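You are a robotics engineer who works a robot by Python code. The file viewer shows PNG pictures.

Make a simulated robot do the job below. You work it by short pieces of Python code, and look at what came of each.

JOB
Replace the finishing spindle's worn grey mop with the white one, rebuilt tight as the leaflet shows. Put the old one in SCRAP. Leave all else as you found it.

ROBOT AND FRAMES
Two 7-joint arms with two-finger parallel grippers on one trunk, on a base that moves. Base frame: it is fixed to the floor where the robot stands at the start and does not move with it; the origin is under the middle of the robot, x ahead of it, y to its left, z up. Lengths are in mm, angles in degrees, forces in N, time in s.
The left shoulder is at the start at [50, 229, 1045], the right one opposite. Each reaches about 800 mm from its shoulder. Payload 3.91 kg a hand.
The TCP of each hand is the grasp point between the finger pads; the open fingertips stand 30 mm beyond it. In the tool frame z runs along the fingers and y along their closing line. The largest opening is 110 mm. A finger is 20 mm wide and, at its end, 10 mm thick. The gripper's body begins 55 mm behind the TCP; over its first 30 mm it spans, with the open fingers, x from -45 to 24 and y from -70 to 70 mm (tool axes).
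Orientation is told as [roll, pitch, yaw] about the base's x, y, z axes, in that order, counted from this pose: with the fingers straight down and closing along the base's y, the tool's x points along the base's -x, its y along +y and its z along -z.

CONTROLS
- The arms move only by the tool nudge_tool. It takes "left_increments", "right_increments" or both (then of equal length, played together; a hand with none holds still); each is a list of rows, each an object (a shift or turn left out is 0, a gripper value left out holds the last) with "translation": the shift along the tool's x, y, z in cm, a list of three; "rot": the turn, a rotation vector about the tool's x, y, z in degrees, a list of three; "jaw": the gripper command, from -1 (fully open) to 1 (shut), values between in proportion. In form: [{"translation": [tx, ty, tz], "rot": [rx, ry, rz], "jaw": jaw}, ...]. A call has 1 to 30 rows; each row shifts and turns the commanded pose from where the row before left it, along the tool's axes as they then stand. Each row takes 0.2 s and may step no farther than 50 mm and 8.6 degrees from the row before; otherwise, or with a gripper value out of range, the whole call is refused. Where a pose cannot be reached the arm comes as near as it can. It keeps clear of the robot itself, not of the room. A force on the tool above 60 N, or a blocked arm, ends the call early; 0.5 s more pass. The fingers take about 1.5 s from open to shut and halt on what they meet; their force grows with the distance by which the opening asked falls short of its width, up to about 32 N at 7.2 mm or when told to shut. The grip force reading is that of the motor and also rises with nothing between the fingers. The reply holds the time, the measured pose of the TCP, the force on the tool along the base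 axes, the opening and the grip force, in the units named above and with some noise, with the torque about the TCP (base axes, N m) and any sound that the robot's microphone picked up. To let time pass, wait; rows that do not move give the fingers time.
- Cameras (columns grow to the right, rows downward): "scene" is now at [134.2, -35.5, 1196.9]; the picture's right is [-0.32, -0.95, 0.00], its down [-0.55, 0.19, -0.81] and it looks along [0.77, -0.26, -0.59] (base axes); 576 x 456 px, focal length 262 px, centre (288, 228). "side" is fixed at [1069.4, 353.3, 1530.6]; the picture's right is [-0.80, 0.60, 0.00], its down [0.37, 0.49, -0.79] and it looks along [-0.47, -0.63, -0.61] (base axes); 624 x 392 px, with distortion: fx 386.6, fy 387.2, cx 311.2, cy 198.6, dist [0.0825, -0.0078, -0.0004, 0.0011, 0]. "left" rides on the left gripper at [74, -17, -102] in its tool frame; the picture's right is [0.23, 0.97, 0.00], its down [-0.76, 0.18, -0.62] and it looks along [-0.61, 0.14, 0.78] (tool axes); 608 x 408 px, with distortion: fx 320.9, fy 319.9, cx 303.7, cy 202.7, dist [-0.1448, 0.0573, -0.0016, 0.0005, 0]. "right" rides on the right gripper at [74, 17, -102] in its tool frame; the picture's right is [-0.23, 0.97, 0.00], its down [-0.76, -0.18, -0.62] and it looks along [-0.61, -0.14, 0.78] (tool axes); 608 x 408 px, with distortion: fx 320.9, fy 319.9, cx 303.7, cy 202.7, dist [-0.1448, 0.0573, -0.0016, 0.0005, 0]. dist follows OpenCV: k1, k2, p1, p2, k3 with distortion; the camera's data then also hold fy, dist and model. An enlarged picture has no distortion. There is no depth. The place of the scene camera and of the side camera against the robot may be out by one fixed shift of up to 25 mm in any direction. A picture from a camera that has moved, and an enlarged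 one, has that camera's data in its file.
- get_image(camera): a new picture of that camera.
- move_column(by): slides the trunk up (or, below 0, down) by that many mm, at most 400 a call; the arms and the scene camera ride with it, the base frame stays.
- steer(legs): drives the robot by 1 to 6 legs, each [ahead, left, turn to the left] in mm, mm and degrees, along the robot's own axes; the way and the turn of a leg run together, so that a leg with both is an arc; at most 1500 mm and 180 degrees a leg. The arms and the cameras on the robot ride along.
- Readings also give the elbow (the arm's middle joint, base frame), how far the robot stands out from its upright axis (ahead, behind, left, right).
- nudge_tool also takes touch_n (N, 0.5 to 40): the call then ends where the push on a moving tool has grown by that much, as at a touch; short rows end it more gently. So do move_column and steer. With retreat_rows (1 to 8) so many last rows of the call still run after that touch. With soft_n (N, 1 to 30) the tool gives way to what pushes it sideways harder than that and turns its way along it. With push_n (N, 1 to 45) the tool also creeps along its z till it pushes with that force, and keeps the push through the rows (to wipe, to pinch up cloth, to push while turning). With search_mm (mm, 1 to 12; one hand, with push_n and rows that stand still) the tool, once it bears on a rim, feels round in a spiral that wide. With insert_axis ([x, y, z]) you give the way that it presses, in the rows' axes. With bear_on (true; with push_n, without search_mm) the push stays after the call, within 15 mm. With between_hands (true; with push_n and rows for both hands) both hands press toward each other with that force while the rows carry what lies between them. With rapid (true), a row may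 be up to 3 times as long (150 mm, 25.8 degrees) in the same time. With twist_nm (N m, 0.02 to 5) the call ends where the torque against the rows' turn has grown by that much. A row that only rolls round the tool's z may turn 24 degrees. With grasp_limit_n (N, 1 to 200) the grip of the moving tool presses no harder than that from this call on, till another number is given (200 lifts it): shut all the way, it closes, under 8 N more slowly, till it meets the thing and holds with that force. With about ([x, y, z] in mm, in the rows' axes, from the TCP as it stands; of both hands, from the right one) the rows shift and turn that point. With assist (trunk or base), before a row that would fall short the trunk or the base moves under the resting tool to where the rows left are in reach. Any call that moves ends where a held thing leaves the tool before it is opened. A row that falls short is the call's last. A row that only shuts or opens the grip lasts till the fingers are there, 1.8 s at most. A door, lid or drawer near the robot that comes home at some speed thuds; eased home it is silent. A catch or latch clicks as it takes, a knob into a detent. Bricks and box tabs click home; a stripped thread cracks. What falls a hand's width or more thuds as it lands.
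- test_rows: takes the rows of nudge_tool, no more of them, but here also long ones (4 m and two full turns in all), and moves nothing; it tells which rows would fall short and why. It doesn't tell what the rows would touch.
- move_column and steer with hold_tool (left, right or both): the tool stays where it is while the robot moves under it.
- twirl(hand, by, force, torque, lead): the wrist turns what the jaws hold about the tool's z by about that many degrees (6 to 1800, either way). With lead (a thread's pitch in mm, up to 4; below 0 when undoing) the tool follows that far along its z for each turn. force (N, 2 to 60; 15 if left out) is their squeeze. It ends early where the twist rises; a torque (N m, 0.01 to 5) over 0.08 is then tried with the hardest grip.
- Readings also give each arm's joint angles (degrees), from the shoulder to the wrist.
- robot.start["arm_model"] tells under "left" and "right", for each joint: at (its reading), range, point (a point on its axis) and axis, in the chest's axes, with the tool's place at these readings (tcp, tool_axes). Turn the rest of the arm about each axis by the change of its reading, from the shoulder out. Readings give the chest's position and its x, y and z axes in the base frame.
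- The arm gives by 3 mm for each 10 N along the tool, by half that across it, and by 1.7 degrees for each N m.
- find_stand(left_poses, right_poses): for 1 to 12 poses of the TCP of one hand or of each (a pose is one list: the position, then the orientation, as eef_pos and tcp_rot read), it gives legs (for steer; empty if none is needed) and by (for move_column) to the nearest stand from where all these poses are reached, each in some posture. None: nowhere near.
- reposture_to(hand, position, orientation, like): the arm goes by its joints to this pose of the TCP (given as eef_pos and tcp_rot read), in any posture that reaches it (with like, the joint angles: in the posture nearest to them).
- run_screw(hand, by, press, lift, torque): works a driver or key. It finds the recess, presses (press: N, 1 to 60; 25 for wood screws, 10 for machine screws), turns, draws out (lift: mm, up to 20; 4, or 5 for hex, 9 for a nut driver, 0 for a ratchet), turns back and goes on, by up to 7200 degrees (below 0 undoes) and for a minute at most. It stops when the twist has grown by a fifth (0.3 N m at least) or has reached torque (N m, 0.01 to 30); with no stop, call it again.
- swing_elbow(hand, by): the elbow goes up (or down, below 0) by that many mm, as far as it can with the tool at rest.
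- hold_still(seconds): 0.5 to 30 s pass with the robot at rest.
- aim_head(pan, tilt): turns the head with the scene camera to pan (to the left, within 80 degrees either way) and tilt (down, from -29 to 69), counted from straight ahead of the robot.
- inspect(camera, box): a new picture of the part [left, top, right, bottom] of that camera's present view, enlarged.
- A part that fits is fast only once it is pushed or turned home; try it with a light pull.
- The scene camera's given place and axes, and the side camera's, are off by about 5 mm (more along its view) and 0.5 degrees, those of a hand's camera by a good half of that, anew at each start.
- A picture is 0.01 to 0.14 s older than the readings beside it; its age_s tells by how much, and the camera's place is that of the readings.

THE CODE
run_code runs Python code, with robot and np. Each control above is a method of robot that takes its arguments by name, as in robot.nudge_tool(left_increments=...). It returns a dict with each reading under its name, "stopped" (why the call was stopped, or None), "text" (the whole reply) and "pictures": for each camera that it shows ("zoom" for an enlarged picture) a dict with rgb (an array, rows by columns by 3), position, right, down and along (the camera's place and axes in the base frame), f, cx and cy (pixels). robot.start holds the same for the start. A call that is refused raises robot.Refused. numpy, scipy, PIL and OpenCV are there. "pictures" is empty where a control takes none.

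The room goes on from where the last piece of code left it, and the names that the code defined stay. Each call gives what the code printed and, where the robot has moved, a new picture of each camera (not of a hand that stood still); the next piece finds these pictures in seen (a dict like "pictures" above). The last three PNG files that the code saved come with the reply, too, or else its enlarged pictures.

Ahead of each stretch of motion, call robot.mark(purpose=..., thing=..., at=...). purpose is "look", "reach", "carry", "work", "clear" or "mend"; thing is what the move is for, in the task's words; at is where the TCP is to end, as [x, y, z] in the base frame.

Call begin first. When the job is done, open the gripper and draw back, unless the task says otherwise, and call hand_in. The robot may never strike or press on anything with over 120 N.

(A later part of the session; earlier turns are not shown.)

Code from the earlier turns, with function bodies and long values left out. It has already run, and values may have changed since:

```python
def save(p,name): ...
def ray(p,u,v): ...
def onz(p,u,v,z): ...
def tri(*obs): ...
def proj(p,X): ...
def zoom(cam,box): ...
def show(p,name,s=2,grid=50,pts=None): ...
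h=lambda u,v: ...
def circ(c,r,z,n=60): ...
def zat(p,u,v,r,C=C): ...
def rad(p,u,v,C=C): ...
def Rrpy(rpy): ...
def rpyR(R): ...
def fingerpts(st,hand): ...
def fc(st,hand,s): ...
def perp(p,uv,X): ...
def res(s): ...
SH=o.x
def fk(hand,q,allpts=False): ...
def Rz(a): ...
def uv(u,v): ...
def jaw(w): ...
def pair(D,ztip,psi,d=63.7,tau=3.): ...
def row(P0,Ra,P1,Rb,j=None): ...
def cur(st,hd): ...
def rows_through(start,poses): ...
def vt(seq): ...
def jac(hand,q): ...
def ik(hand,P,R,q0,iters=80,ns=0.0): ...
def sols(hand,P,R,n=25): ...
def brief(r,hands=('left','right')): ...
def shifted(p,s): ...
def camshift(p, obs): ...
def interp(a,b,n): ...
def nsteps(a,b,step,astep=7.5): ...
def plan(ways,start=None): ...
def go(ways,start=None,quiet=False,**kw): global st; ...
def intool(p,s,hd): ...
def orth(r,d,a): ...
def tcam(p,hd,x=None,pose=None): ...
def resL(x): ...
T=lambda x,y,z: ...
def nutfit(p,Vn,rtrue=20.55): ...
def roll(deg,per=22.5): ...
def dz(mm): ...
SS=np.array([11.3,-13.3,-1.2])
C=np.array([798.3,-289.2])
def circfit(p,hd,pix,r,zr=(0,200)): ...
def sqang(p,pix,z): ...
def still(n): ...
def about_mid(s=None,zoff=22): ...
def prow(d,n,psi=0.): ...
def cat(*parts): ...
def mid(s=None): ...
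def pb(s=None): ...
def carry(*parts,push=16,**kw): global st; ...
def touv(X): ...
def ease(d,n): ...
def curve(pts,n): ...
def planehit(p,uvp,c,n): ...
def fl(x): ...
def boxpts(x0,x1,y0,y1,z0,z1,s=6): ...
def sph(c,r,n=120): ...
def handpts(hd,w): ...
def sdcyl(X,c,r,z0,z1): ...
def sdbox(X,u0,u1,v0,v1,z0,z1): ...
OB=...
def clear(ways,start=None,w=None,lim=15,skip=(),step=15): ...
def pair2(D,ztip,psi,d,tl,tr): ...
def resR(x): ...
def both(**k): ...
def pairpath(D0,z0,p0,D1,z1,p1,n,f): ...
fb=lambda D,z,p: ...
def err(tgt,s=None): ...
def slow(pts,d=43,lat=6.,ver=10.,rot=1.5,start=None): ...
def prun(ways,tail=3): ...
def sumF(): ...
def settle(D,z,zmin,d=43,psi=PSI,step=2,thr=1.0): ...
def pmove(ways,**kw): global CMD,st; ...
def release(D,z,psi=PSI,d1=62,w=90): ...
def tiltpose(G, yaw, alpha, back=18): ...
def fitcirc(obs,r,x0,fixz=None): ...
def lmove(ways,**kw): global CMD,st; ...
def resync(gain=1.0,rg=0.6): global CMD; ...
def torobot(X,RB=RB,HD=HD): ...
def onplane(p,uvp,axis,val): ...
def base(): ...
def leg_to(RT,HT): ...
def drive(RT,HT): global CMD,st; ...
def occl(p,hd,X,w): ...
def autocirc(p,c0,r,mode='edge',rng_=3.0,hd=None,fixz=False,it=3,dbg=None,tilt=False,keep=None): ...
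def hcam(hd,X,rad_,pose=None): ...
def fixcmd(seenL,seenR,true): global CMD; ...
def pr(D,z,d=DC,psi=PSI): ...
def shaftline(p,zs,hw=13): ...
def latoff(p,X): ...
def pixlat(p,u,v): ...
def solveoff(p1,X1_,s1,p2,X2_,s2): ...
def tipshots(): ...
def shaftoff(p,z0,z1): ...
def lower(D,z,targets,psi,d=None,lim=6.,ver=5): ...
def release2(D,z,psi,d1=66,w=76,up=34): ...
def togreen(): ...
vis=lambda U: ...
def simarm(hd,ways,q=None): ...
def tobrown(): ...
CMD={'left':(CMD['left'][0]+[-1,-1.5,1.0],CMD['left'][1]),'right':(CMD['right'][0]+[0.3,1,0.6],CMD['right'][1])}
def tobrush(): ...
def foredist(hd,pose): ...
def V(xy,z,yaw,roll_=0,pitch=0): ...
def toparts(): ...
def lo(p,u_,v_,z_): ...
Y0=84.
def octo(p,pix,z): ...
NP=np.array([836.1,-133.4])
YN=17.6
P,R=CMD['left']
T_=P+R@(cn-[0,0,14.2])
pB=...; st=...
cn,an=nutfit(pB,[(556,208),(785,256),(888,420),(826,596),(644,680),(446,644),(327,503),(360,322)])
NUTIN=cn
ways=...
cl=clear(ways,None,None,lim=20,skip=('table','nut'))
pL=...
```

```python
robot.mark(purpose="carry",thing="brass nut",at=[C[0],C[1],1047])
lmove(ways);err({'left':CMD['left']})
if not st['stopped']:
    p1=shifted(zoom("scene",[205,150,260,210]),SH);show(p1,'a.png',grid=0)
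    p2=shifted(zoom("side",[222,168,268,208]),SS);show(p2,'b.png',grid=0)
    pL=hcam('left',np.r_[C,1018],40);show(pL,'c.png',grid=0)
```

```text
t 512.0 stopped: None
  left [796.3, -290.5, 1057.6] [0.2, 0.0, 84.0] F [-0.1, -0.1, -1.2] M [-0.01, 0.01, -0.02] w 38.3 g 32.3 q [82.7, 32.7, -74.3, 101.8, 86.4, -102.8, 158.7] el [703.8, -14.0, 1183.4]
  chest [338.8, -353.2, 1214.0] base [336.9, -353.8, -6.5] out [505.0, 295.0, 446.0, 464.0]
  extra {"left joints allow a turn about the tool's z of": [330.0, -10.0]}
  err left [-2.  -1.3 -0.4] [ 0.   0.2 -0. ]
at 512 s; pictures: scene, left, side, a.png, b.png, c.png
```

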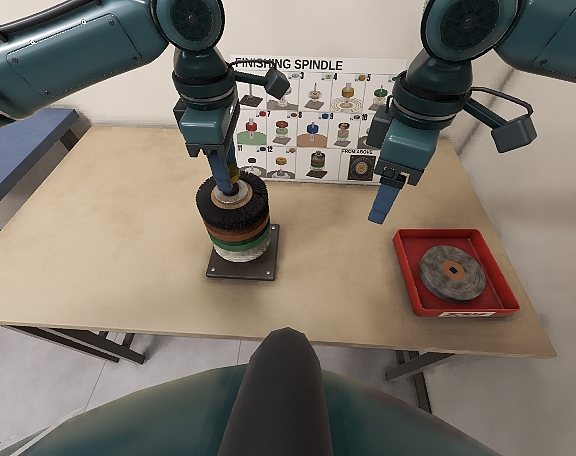

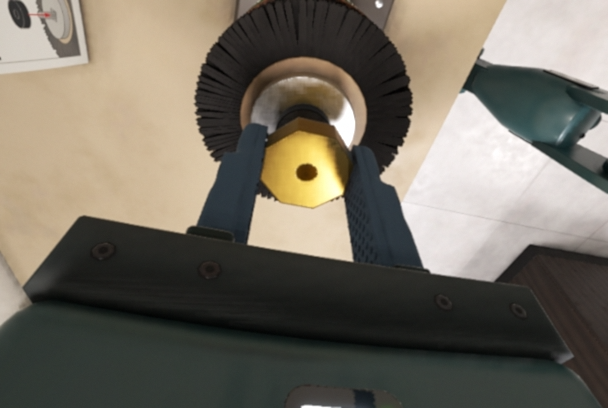

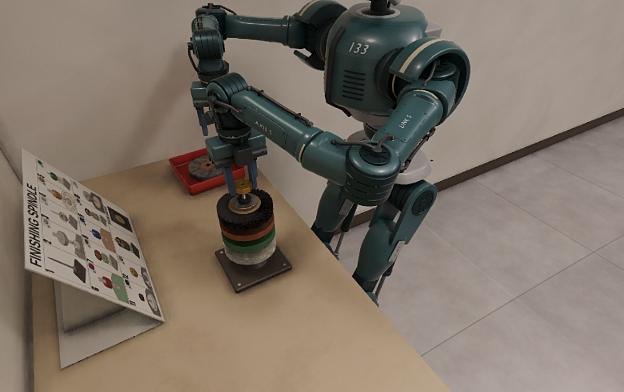

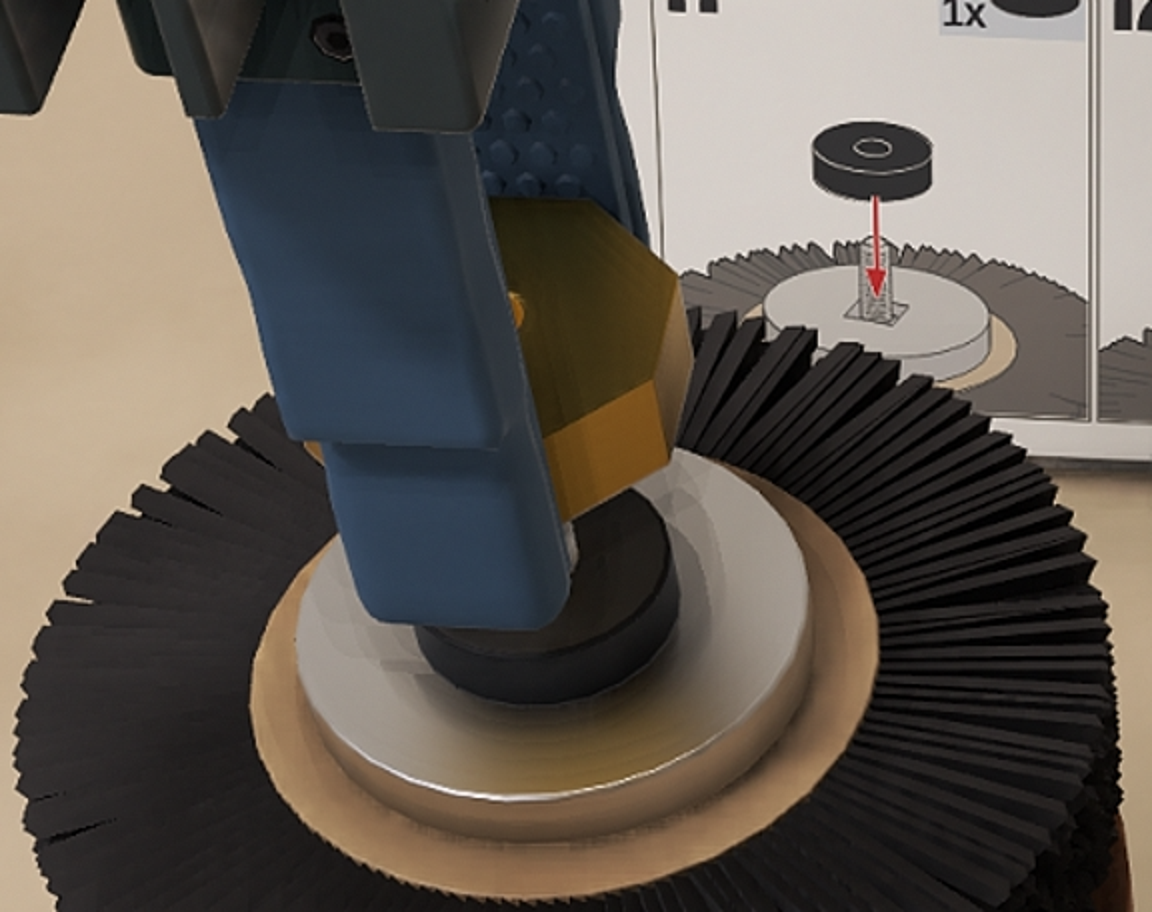

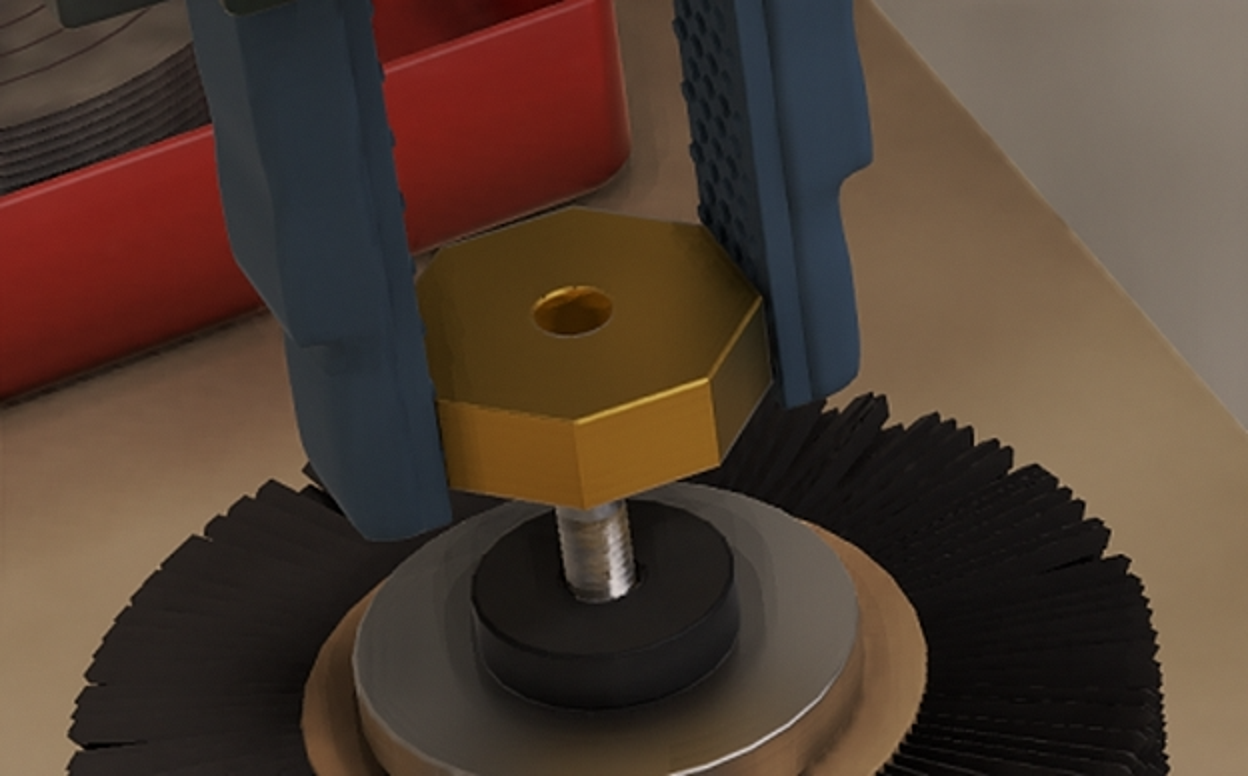

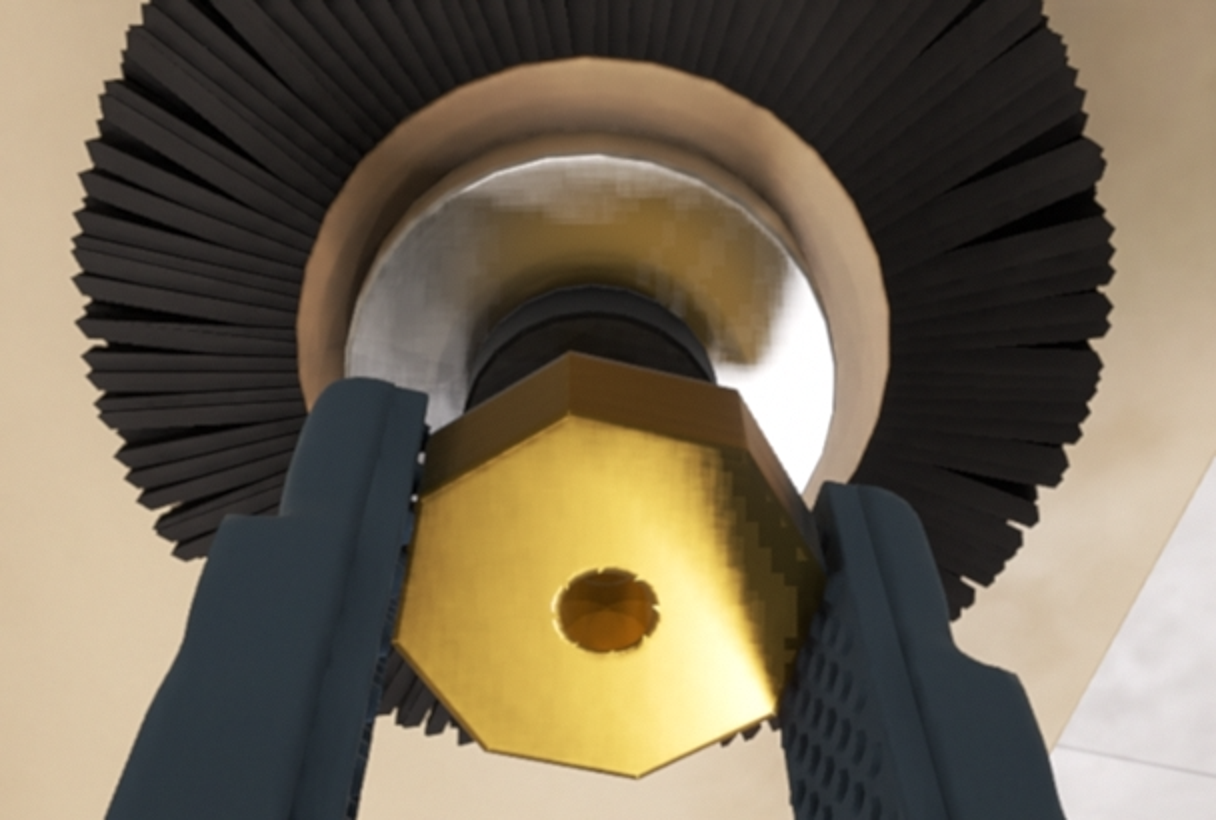

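```python
zt=1043.4
print('side nut',lo(p2,573,310,zt),'thread',lo(p2,592,512,1017),lo(p2,599,585,1008))
pix=[(584,199),(678,275),(652,381)]
for z_ in(1043.4,1047):
    Vv=np.array([onz(p1,*h(u_,v_),z_) for u_,v_ in pix])[:,:2];angs=np.radians(np.array([-28.5,-73.5,-118.5]));cc=Vv-20.55*np.c_[np.cos(angs),np.sin(angs)]
    print(z_,cc.round(1),[round(latoff(p1,c_)[1],2) for c_ in cc])
hub=autocirc(p1,[793,-289.5,992],35.25,'edge',3,None,fixz=True,keep=lambda U:U[:,0]<0.3);fl_=autocirc(p1,[793,-289.5,1000],28,'edge',2,None,fixz=True,keep=lambda U:U[:,0]<0.3);print(hub,latoff(p1,hub[0])[1],fl_,latoff(p1,fl_[0])[1])
kp=lambda U:U@(CMD['left'][1][:,0])>0
print('hand: nut',onz(pL,*h(607,610),1058-14.25),'hub',autocirc(pL,[800,-289,992.4],35.25,'edge',3,None,fixz=True,keep=kp),'flange',autocirc(pL,[800,-289,1000.2],28,'edge',3,None,fixz=True,keep=kp))
print(sqang)
```

```text
side nut 1.0983798360855148 thread 0.1999478427988356 -0.1175448447505212
1043.4 [[ 796.7 -288.9]
 [ 796.  -290.1]
 [ 795.2 -290. ]] [-0.66, 0.27, -0.01]
1047 [[ 792.4 -289.8]
 [ 791.9 -290.8]
 [ 791.2 -290.8]] [-0.83, 0.01, -0.19]
(array([ 793.6, -289.2,  992. ]), 39, 58) -1.1578886348812985 (array([ 794.4, -288.3, 1000. ]), 55, 70) -1.8330619218891586
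hand: nut [ 798.43937887 -288.44564581 1043.75      ] hub (array([ 799.9, -288.5,  992.4]), 60, 60) flange (array([ 800.4, -288.2, 1000.2]), 48, 60)
<function sqang at 0x7fef177d67a0>
at 512 s; pictures: none, as the robot has not moved
```

```python
CN=C+[1.5,0.5]
robot.mark(purpose="work",thing="brass nut",at=[C[0],C[1],1040])
lmove([{'left':V(CN,1055,Y0),'n':2},{'left':V(CN,1049,Y0),'n':2},{'left':V(CN,1046,Y0),'n':2},{'left':V(CN,1046,Y0),'n':3}],touch_n=8)
p2=shifted(zoom("side",[222,168,268,208]),SS);show(p2,'b.png',grid=0)
```

```text
t 513.8 stopped: stopped in row 7 (left hand): the force on the tool changed by as much as was asked; the commanded pose now lies on the row's line, as far along as the tool got
  left [799.9, -289.9, 1051.8] [-0.1, 0.1, 84.0] F [-0.4, -0.3, 0.4] M [-0.01, 0.0, -0.02] w 38.3 g 32.4 q [82.0, 32.8, -74.5, 101.6, 85.5, -102.1, 158.1] el [700.3, -11.8, 1180.3]
  chest [338.6, -353.3, 1213.9] base [336.9, -353.9, -6.5] out [507.0, 295.0, 446.0, 464.0]
  extra {"left joints allow a turn about the tool's z of": [330.0, -10.0], 'stopped in row 7 (left hand)': "the force on the tool changed by as much as was asked; the commanded pose now lies on the row's line, as far along as the tool got"}
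at 514 s; pictures: scene, left, side, b.png
```

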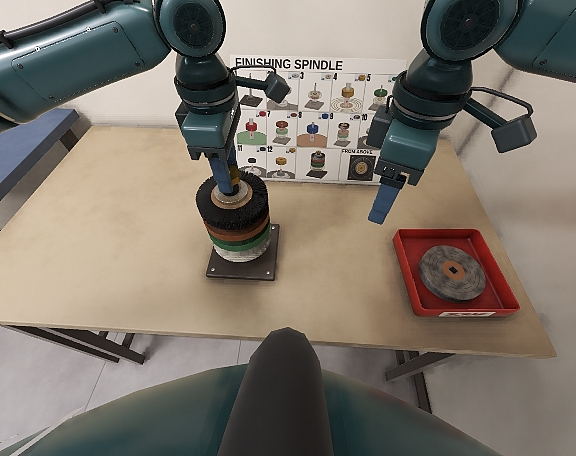

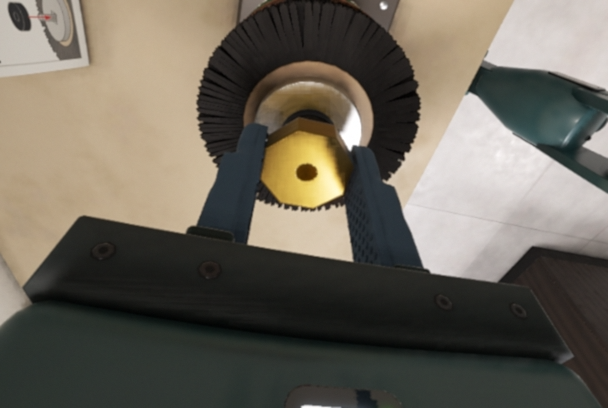

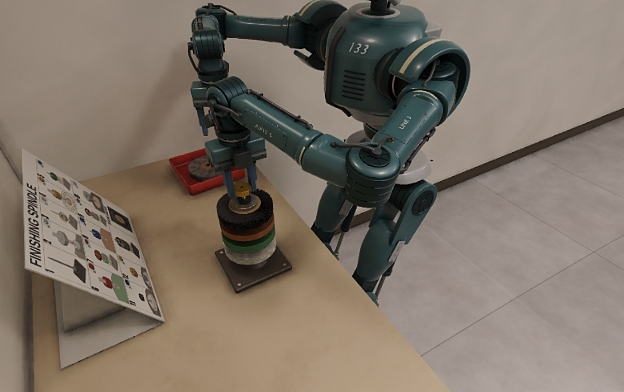

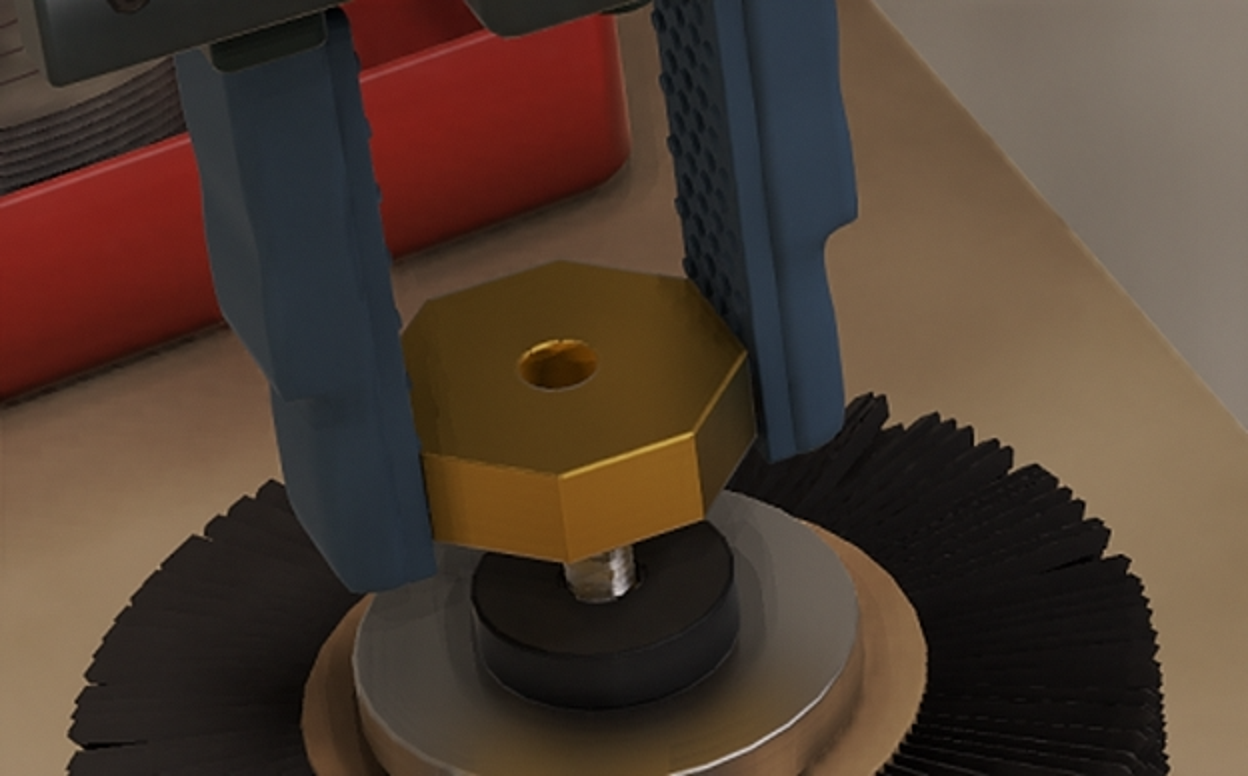

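```python
print('side nut',lo(p2,557,364,1037.3),'thread',lo(p2,599,585,1008))
p1=shifted(zoom("scene",[205,150,260,210]),SH);show(p1,'a.png',grid=0)
pL=hcam('left',np.r_[C,1012],40);show(pL,'c.png',grid=0)
print('hub',autocirc(pL,[800,-289,992.],35.25,'edge',4,None,fixz=True,keep=kp),autocirc(pL,[799,-289,992.],35.25,'edge',4,None,keep=kp),'nut',CMD['left'][0]+CMD['left'][1]@NUTIN)
```

```text
side nut -1.4222082319318368 thread -0.1175448447505212
hub (array([ 798.8, -289. ,  992. ]), 60, 60) (array([ 798.9, -289.2,  992.6]), 60, 60) nut [ 800.11303429 -288.97205687 1037.54850752]
at 514 s; pictures: a.png, c.png
```

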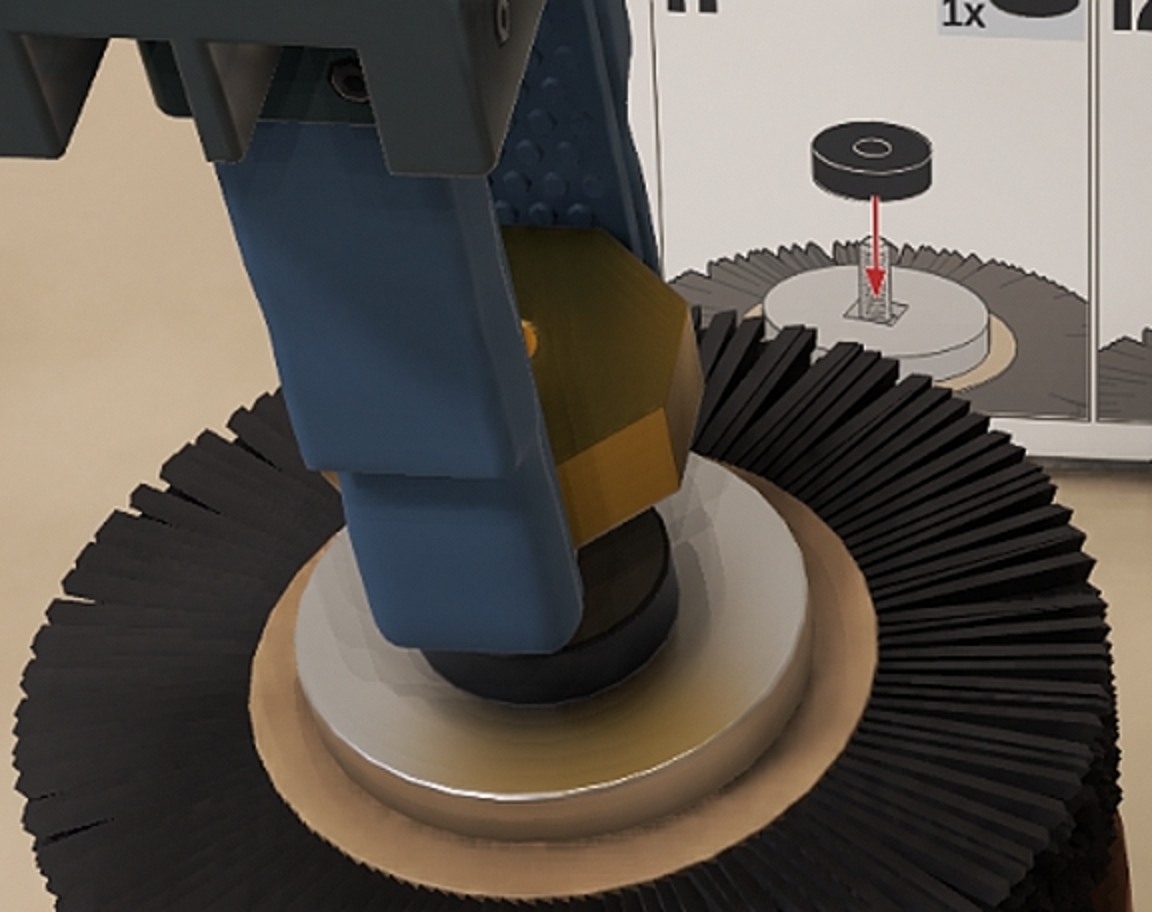

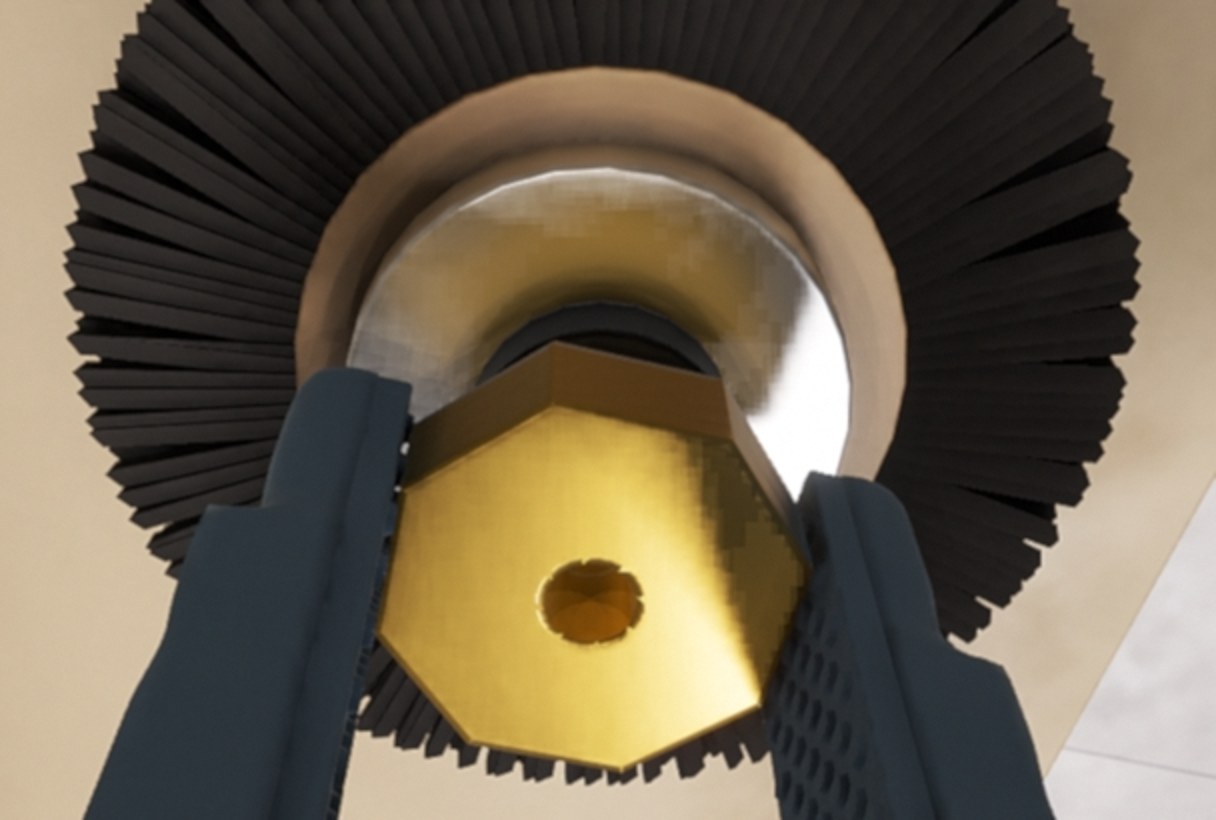

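```python
P,R=CMD['left']
lmove([{'left':(P+[-1.3,0,0.4],R),'n':1}])
st=robot.nudge_tool(left_increments=[{},{},{}],push_n=6,search_mm=2);brief(st,['left']);CMD['left']=cur(st,'left')
p2=shifted(zoom("side",[222,168,268,208]),SS);show(p2,'b.png',grid=0)
pL=hcam('left',np.r_[C,1012],40);show(pL,'c.png',grid=0)
```

```text
t 514.3 stopped: None
  left [798.6, -290.0, 1051.4] [0.0, 0.0, 84.0] F [0.4, -0.4, -1.5] M [0.01, -0.02, -0.01] w 38.3 g 32.1 q [81.9, 32.8, -74.6, 101.8, 85.5, -102.1, 158.3] el [699.3, -14.0, 1178.5]
  chest [338.8, -353.2, 1213.9] base [336.9, -353.8, -6.5] out [506.0, 295.0, 446.0, 464.0]
  extra {"left joints allow a turn about the tool's z of": [330.0, -10.0]}
t 531.7 stopped: None
  left [797.7, -291.0, 1044.3] [0.0, 0.0, 84.2] F [-8.7, 8.0, 5.8] M [-0.05, 0.01, 0.07] w 38.3 g 32.3 q [79.8, 32.3, -73.3, 101.6, 83.5, -102.7, 158.2] el [699.3, -13.8, 1171.0]
  chest [336.6, -352.5, 1212.4] base [336.8, -353.7, -6.5] out [505.0, 295.0, 445.0, 464.0]
  extra {'left_mean force': [-0.43, -0.74, 4.11], 'right_mean force': [0.0, 0.0, 0.03], "left joints allow a turn about the tool's z of": [330.0, -10.0], 'the left tool went since the first touch': [-0.1, 0.0, -0.1]}
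at 532 s; pictures: scene, left, side, b.png, c.png
```

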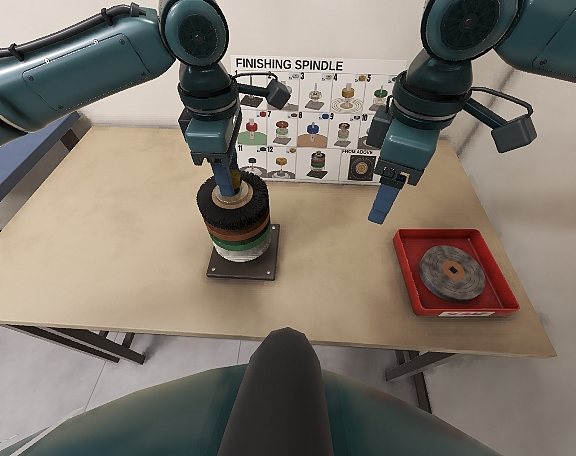

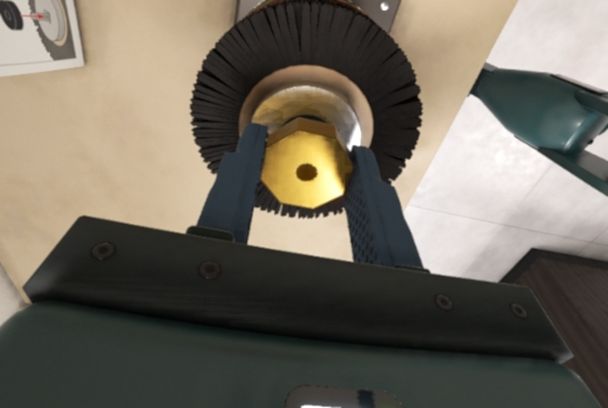

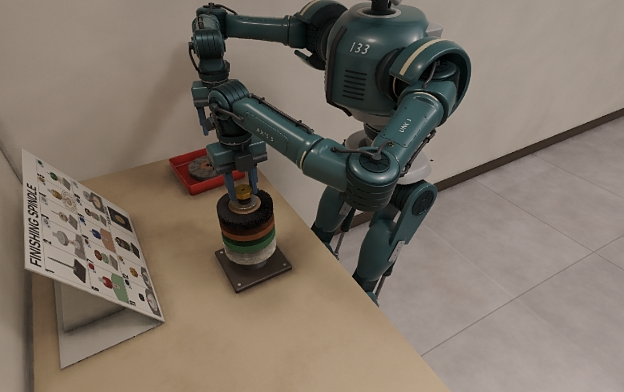

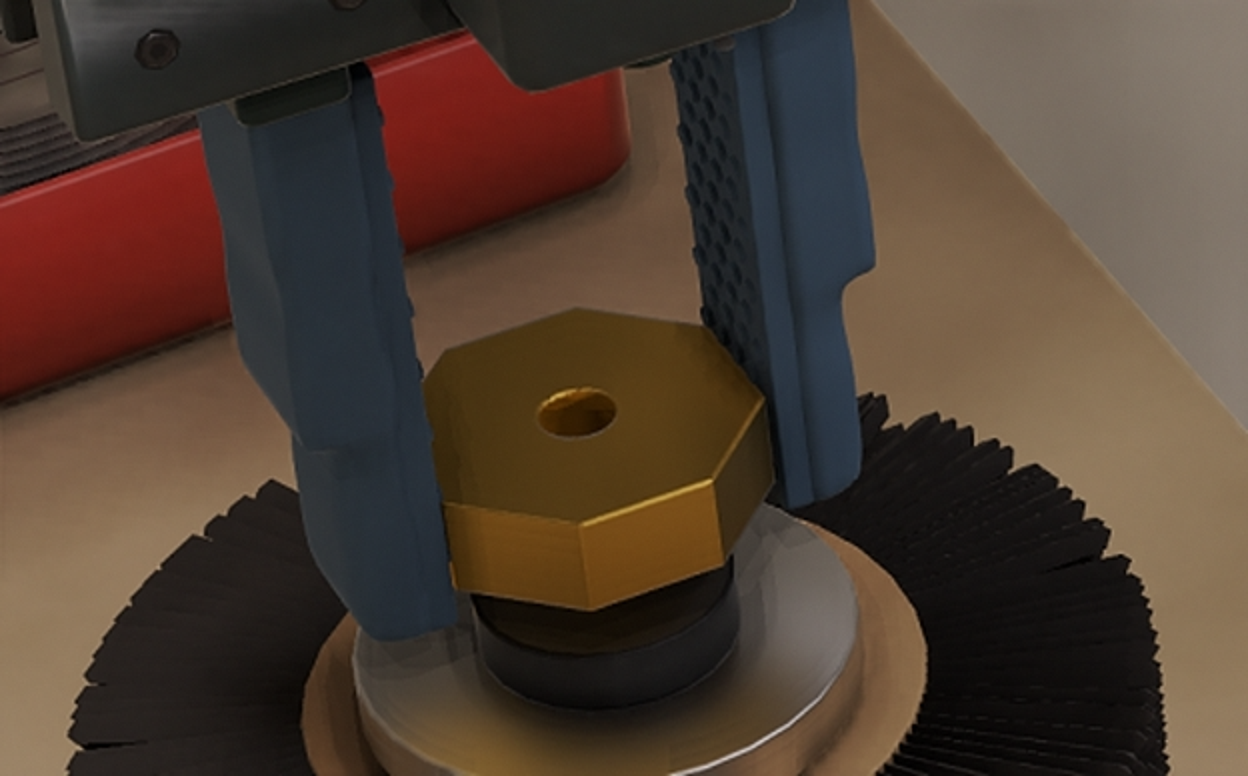

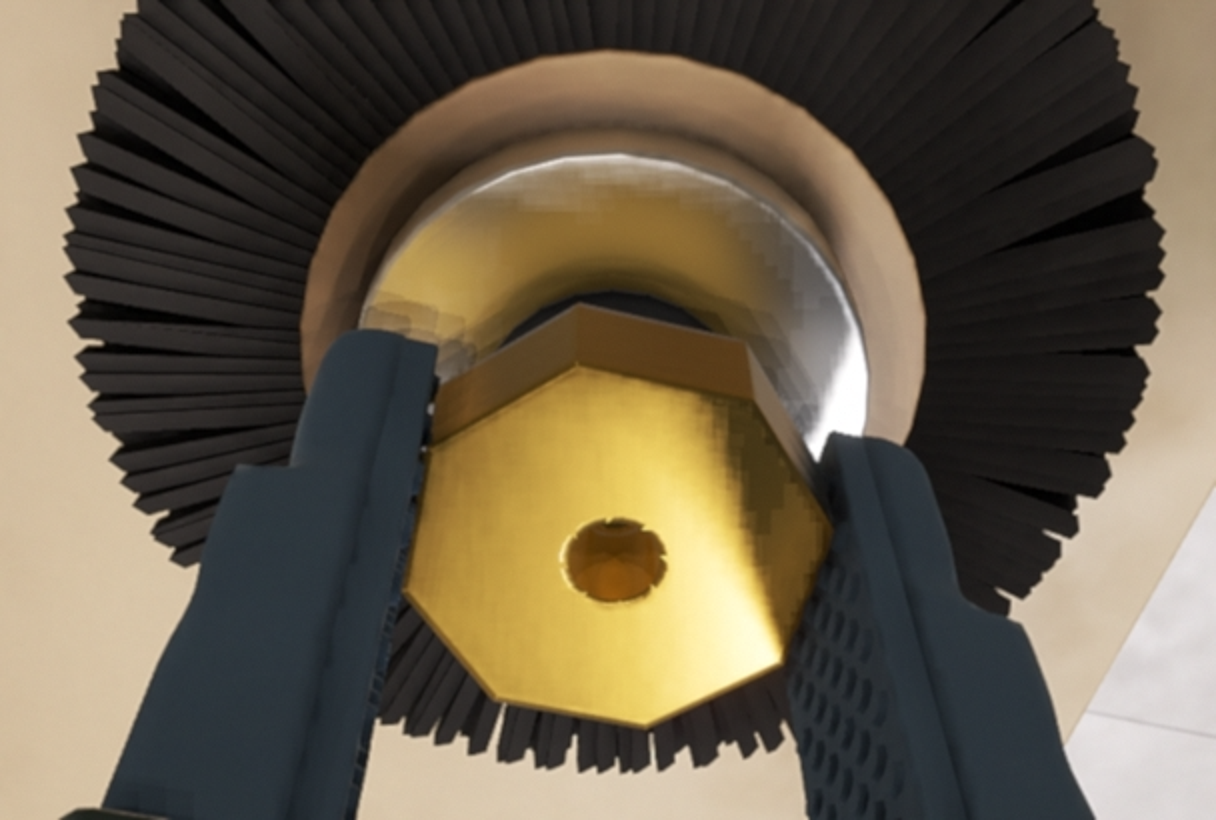

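```python
def shiftL(d,still=2,**kw):
    global st
    R=cur(st,'left')[1];st=robot.nudge_tool(left_increments=[{'translation':list(R.T@np.array(d,float)/10)}]+[{}]*still,**kw)
    print('t',st['time_s'],st['stopped'],st['left_eef_pos'],st['left_tcp_rot'],'F',st.get('left_mean force',st['left_wrist_force']),'M',st['left_moment'],'w',st['left_gripper_width'])
shiftL([-1.6,1.5,0],3)
F=np.array(st['left_mean force'])
if np.linalg.norm(F[:2])>3: shiftL([0.2*F[0],0.2*F[1],0],3)
st=robot.nudge_tool(left_increments=roll(135),push_n=5,twist_nm=0.3,about=[-0.9,-0.1,0]);brief(st,['left'])
```

```text
t 532.5 None [797.7, -291.0, 1044.3] [-0.1, 0.0, 84.2] F [-3.43, 4.62, 6.36] M [-0.03, 0.06, 0.0] w 38.3
t 533.4 None [797.7, -291.0, 1044.3] [-0.2, -0.1, 84.2] F [-3.02, 3.53, 5.85] M [0.0, 0.06, 0.04] w 38.3
t 535.2 stopped: None
  left [797.2, -289.2, 1043.6] [0.0, -0.1, -50.3] F [-1.9, 3.5, 3.1] M [-0.08, 0.25, 0.06] w 38.3 g 32.2 q [80.7, 33.1, -74.5, 102.2, 84.5, -101.6, 23.9] el [698.0, -11.7, 1175.9]
  chest [338.0, -353.4, 1212.0] base [336.9, -353.9, -6.5] out [504.0, 295.0, 448.0, 464.0]
  extra {"left joints allow a turn about the tool's z of": [190.0, -150.0]}
at 535 s; pictures: scene, left, side
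```

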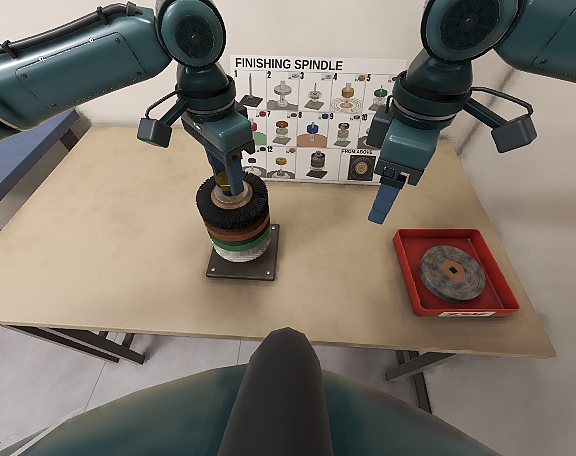

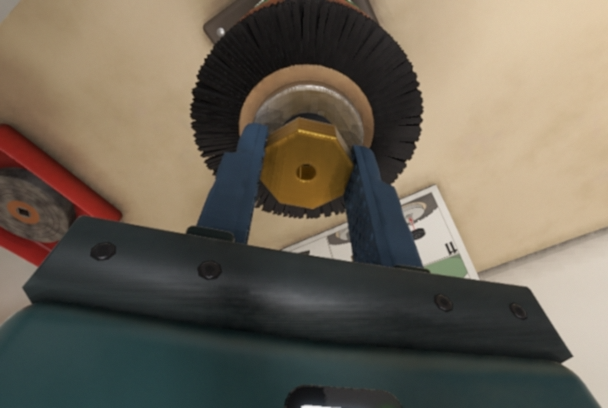

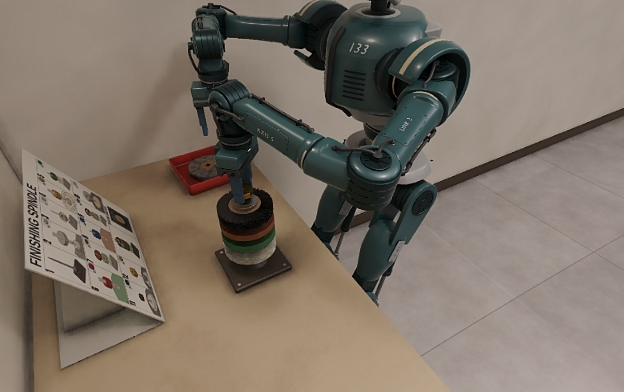

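```python
R=cur(st,'left')[1]
st=robot.nudge_tool(left_increments=[{'translation':list(R.T@np.array([-0.05,0.09,0]))}]+roll(180),push_n=4,twist_nm=0.3,about=[-0.9,-0.1,0]);brief(st,['left'])
p2=shifted(zoom("side",[222,168,268,208]),SS);show(p2,'b.png',grid=0)
p1=shifted(zoom("scene",[205,155,260,215]),SH);show(p1,'a.png',grid=0)
```

```text
t 537.6 stopped: None
  left [799.5, -289.5, 1043.2] [0.0, 0.1, 129.2] F [-2.7, 2.4, 2.2] M [0.03, 0.26, 0.06] w 38.3 g 32.0 q [82.1, 33.1, -76.4, 101.8, 85.3, -100.5, -156.5] el [701.0, -11.1, 1178.3]
  chest [337.9, -353.4, 1212.1] base [336.9, -353.8, -6.5] out [540.0, 295.0, 447.0, 464.0]
  extra {"left joints allow a turn about the tool's z of": [10.0, -330.0]}
at 538 s; pictures: scene, left, side, b.png, a.png
```

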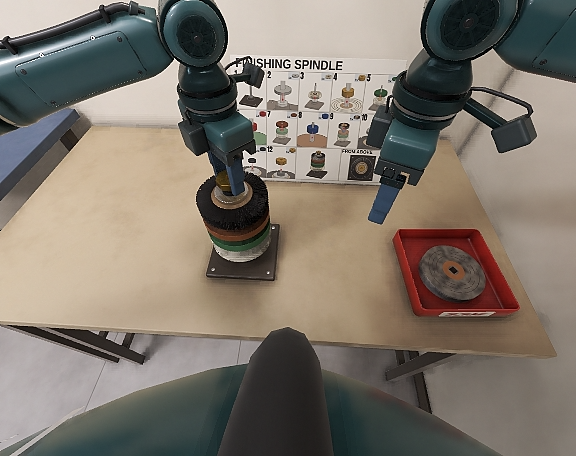

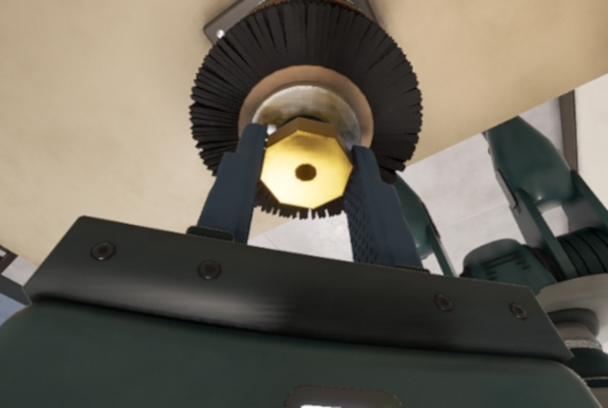

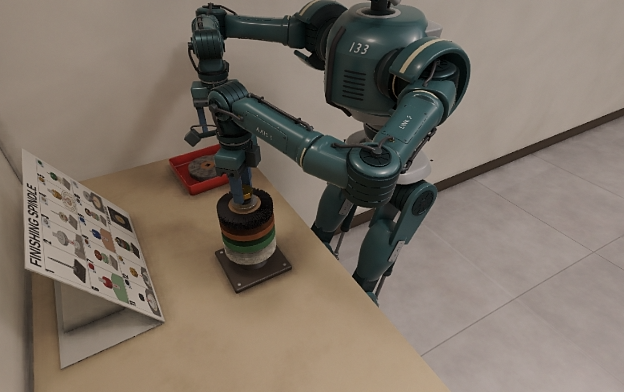

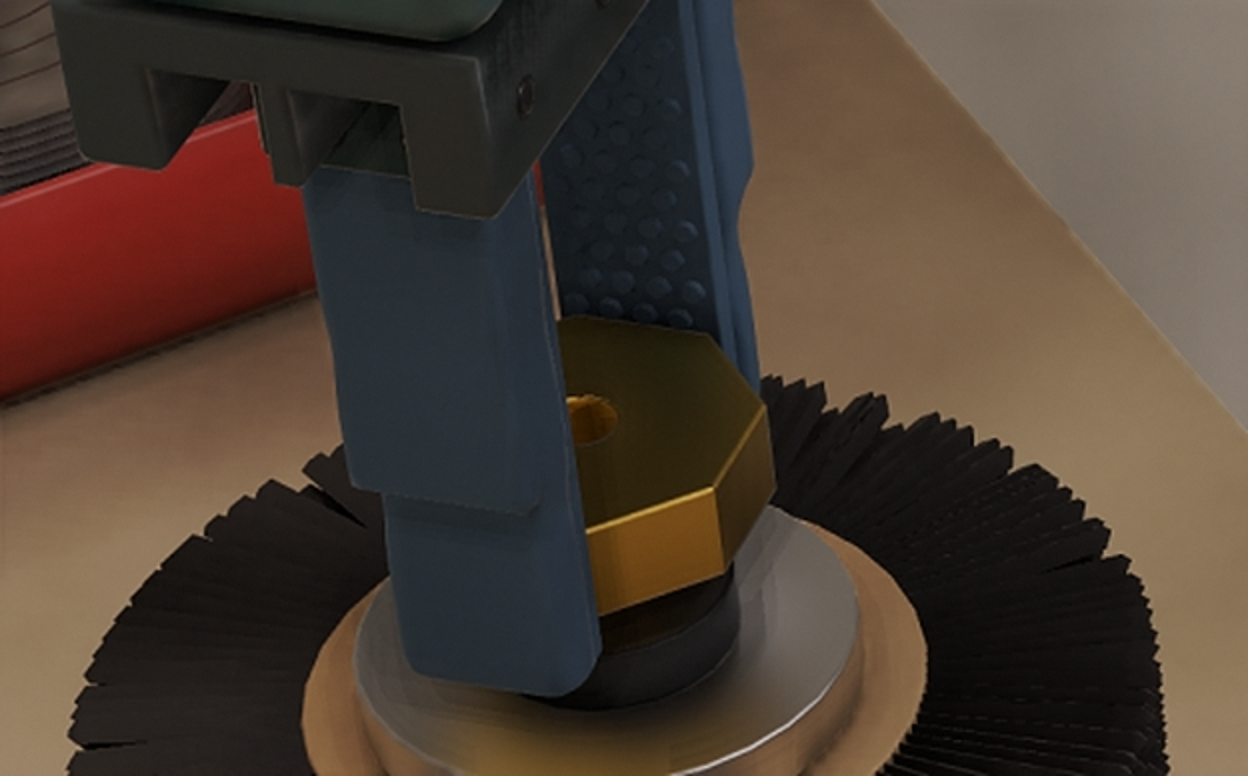

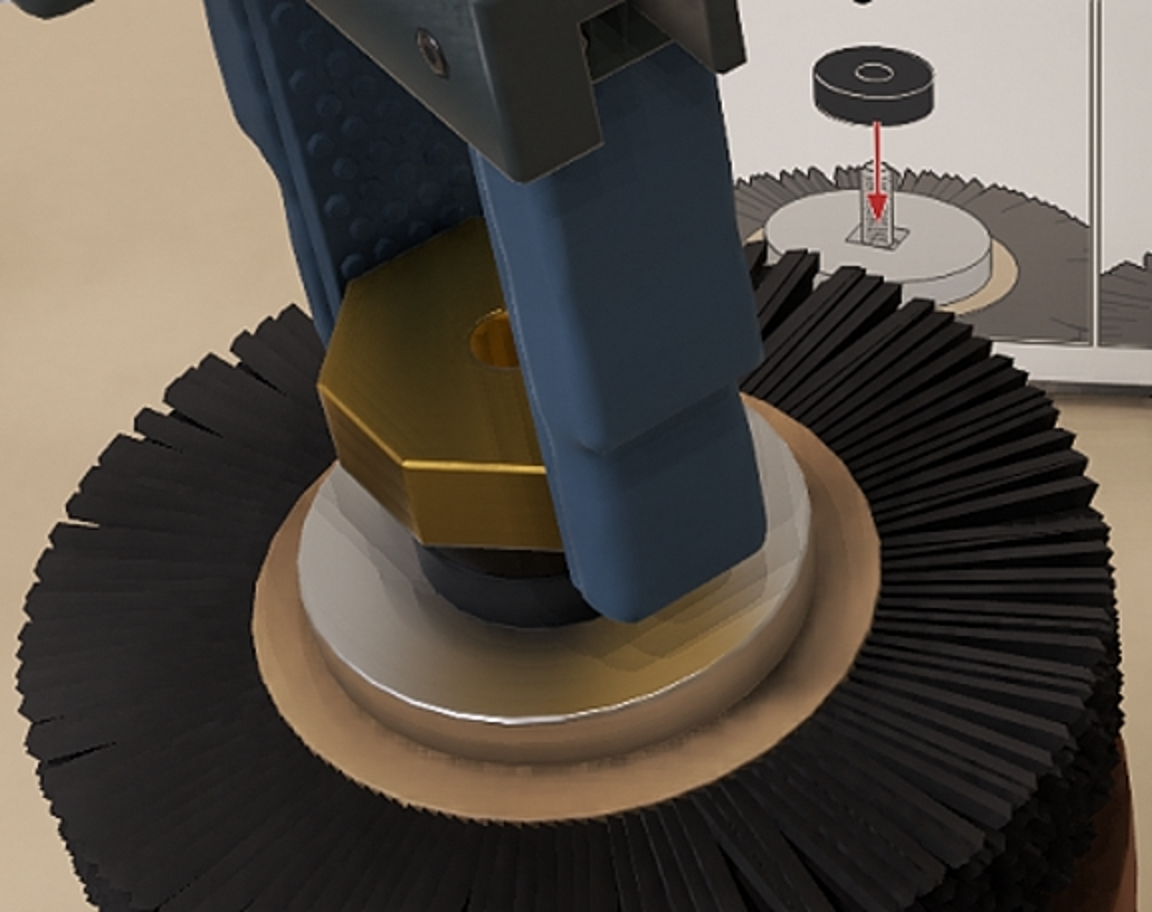

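```python
def rewind(deg,shift=(0,0,0),tool=(0,0,0)):
    global st
    R=cur(st,'left')[1];d=R.T@np.array(shift,float)+np.array(tool,float)
    st=robot.nudge_tool(left_increments=[{'jaw':jaw(50)},{'translation':list(d/10)}]+roll(-deg)+[{'jaw':1}])
    print('t',st['time_s'],st['stopped'],st['left_eef_pos'],st['left_tcp_rot'],'F',st['left_wrist_force'],'M',st['left_moment'],'w',st['left_gripper_width'],st['left_grip_force'])
rewind(315,(-0.6,0.5,0.9),(-0.9,-0.1,0))
if not st['stopped'] and 37<st['left_gripper_width']<39.5:
    st=robot.nudge_tool(left_increments=roll(315),push_n=3,twist_nm=0.25);brief(st,['left'])
p2=shifted(zoom("side",[222,168,268,208]),SS);show(p2,'b.png',grid=0)
```

```text
t 542.6 None [797.9, -288.7, 1044.2] [-0.2, -0.3, 84.2] F [2.8, -0.6, -0.2] M [0.0, 0.02, 0.02] w 38.3 32.6
t 546.1 stopped: None
  left [798.4, -288.7, 1041.7] [0.1, 0.1, 129.5] F [0.6, 0.7, 2.7] M [-0.22, 0.13, 0.04] w 38.3 g 32.3 q [82.1, 33.4, -76.4, 102.2, 85.4, -100.2, -156.2] el [696.8, -9.8, 1181.9]
  chest [339.0, -351.2, 1212.2] base [336.9, -353.8, -6.5] out [539.0, 295.0, 448.0, 464.0]
  extra {"left joints allow a turn about the tool's z of": [10.0, -330.0]}
at 546 s; pictures: scene, side, b.png
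```

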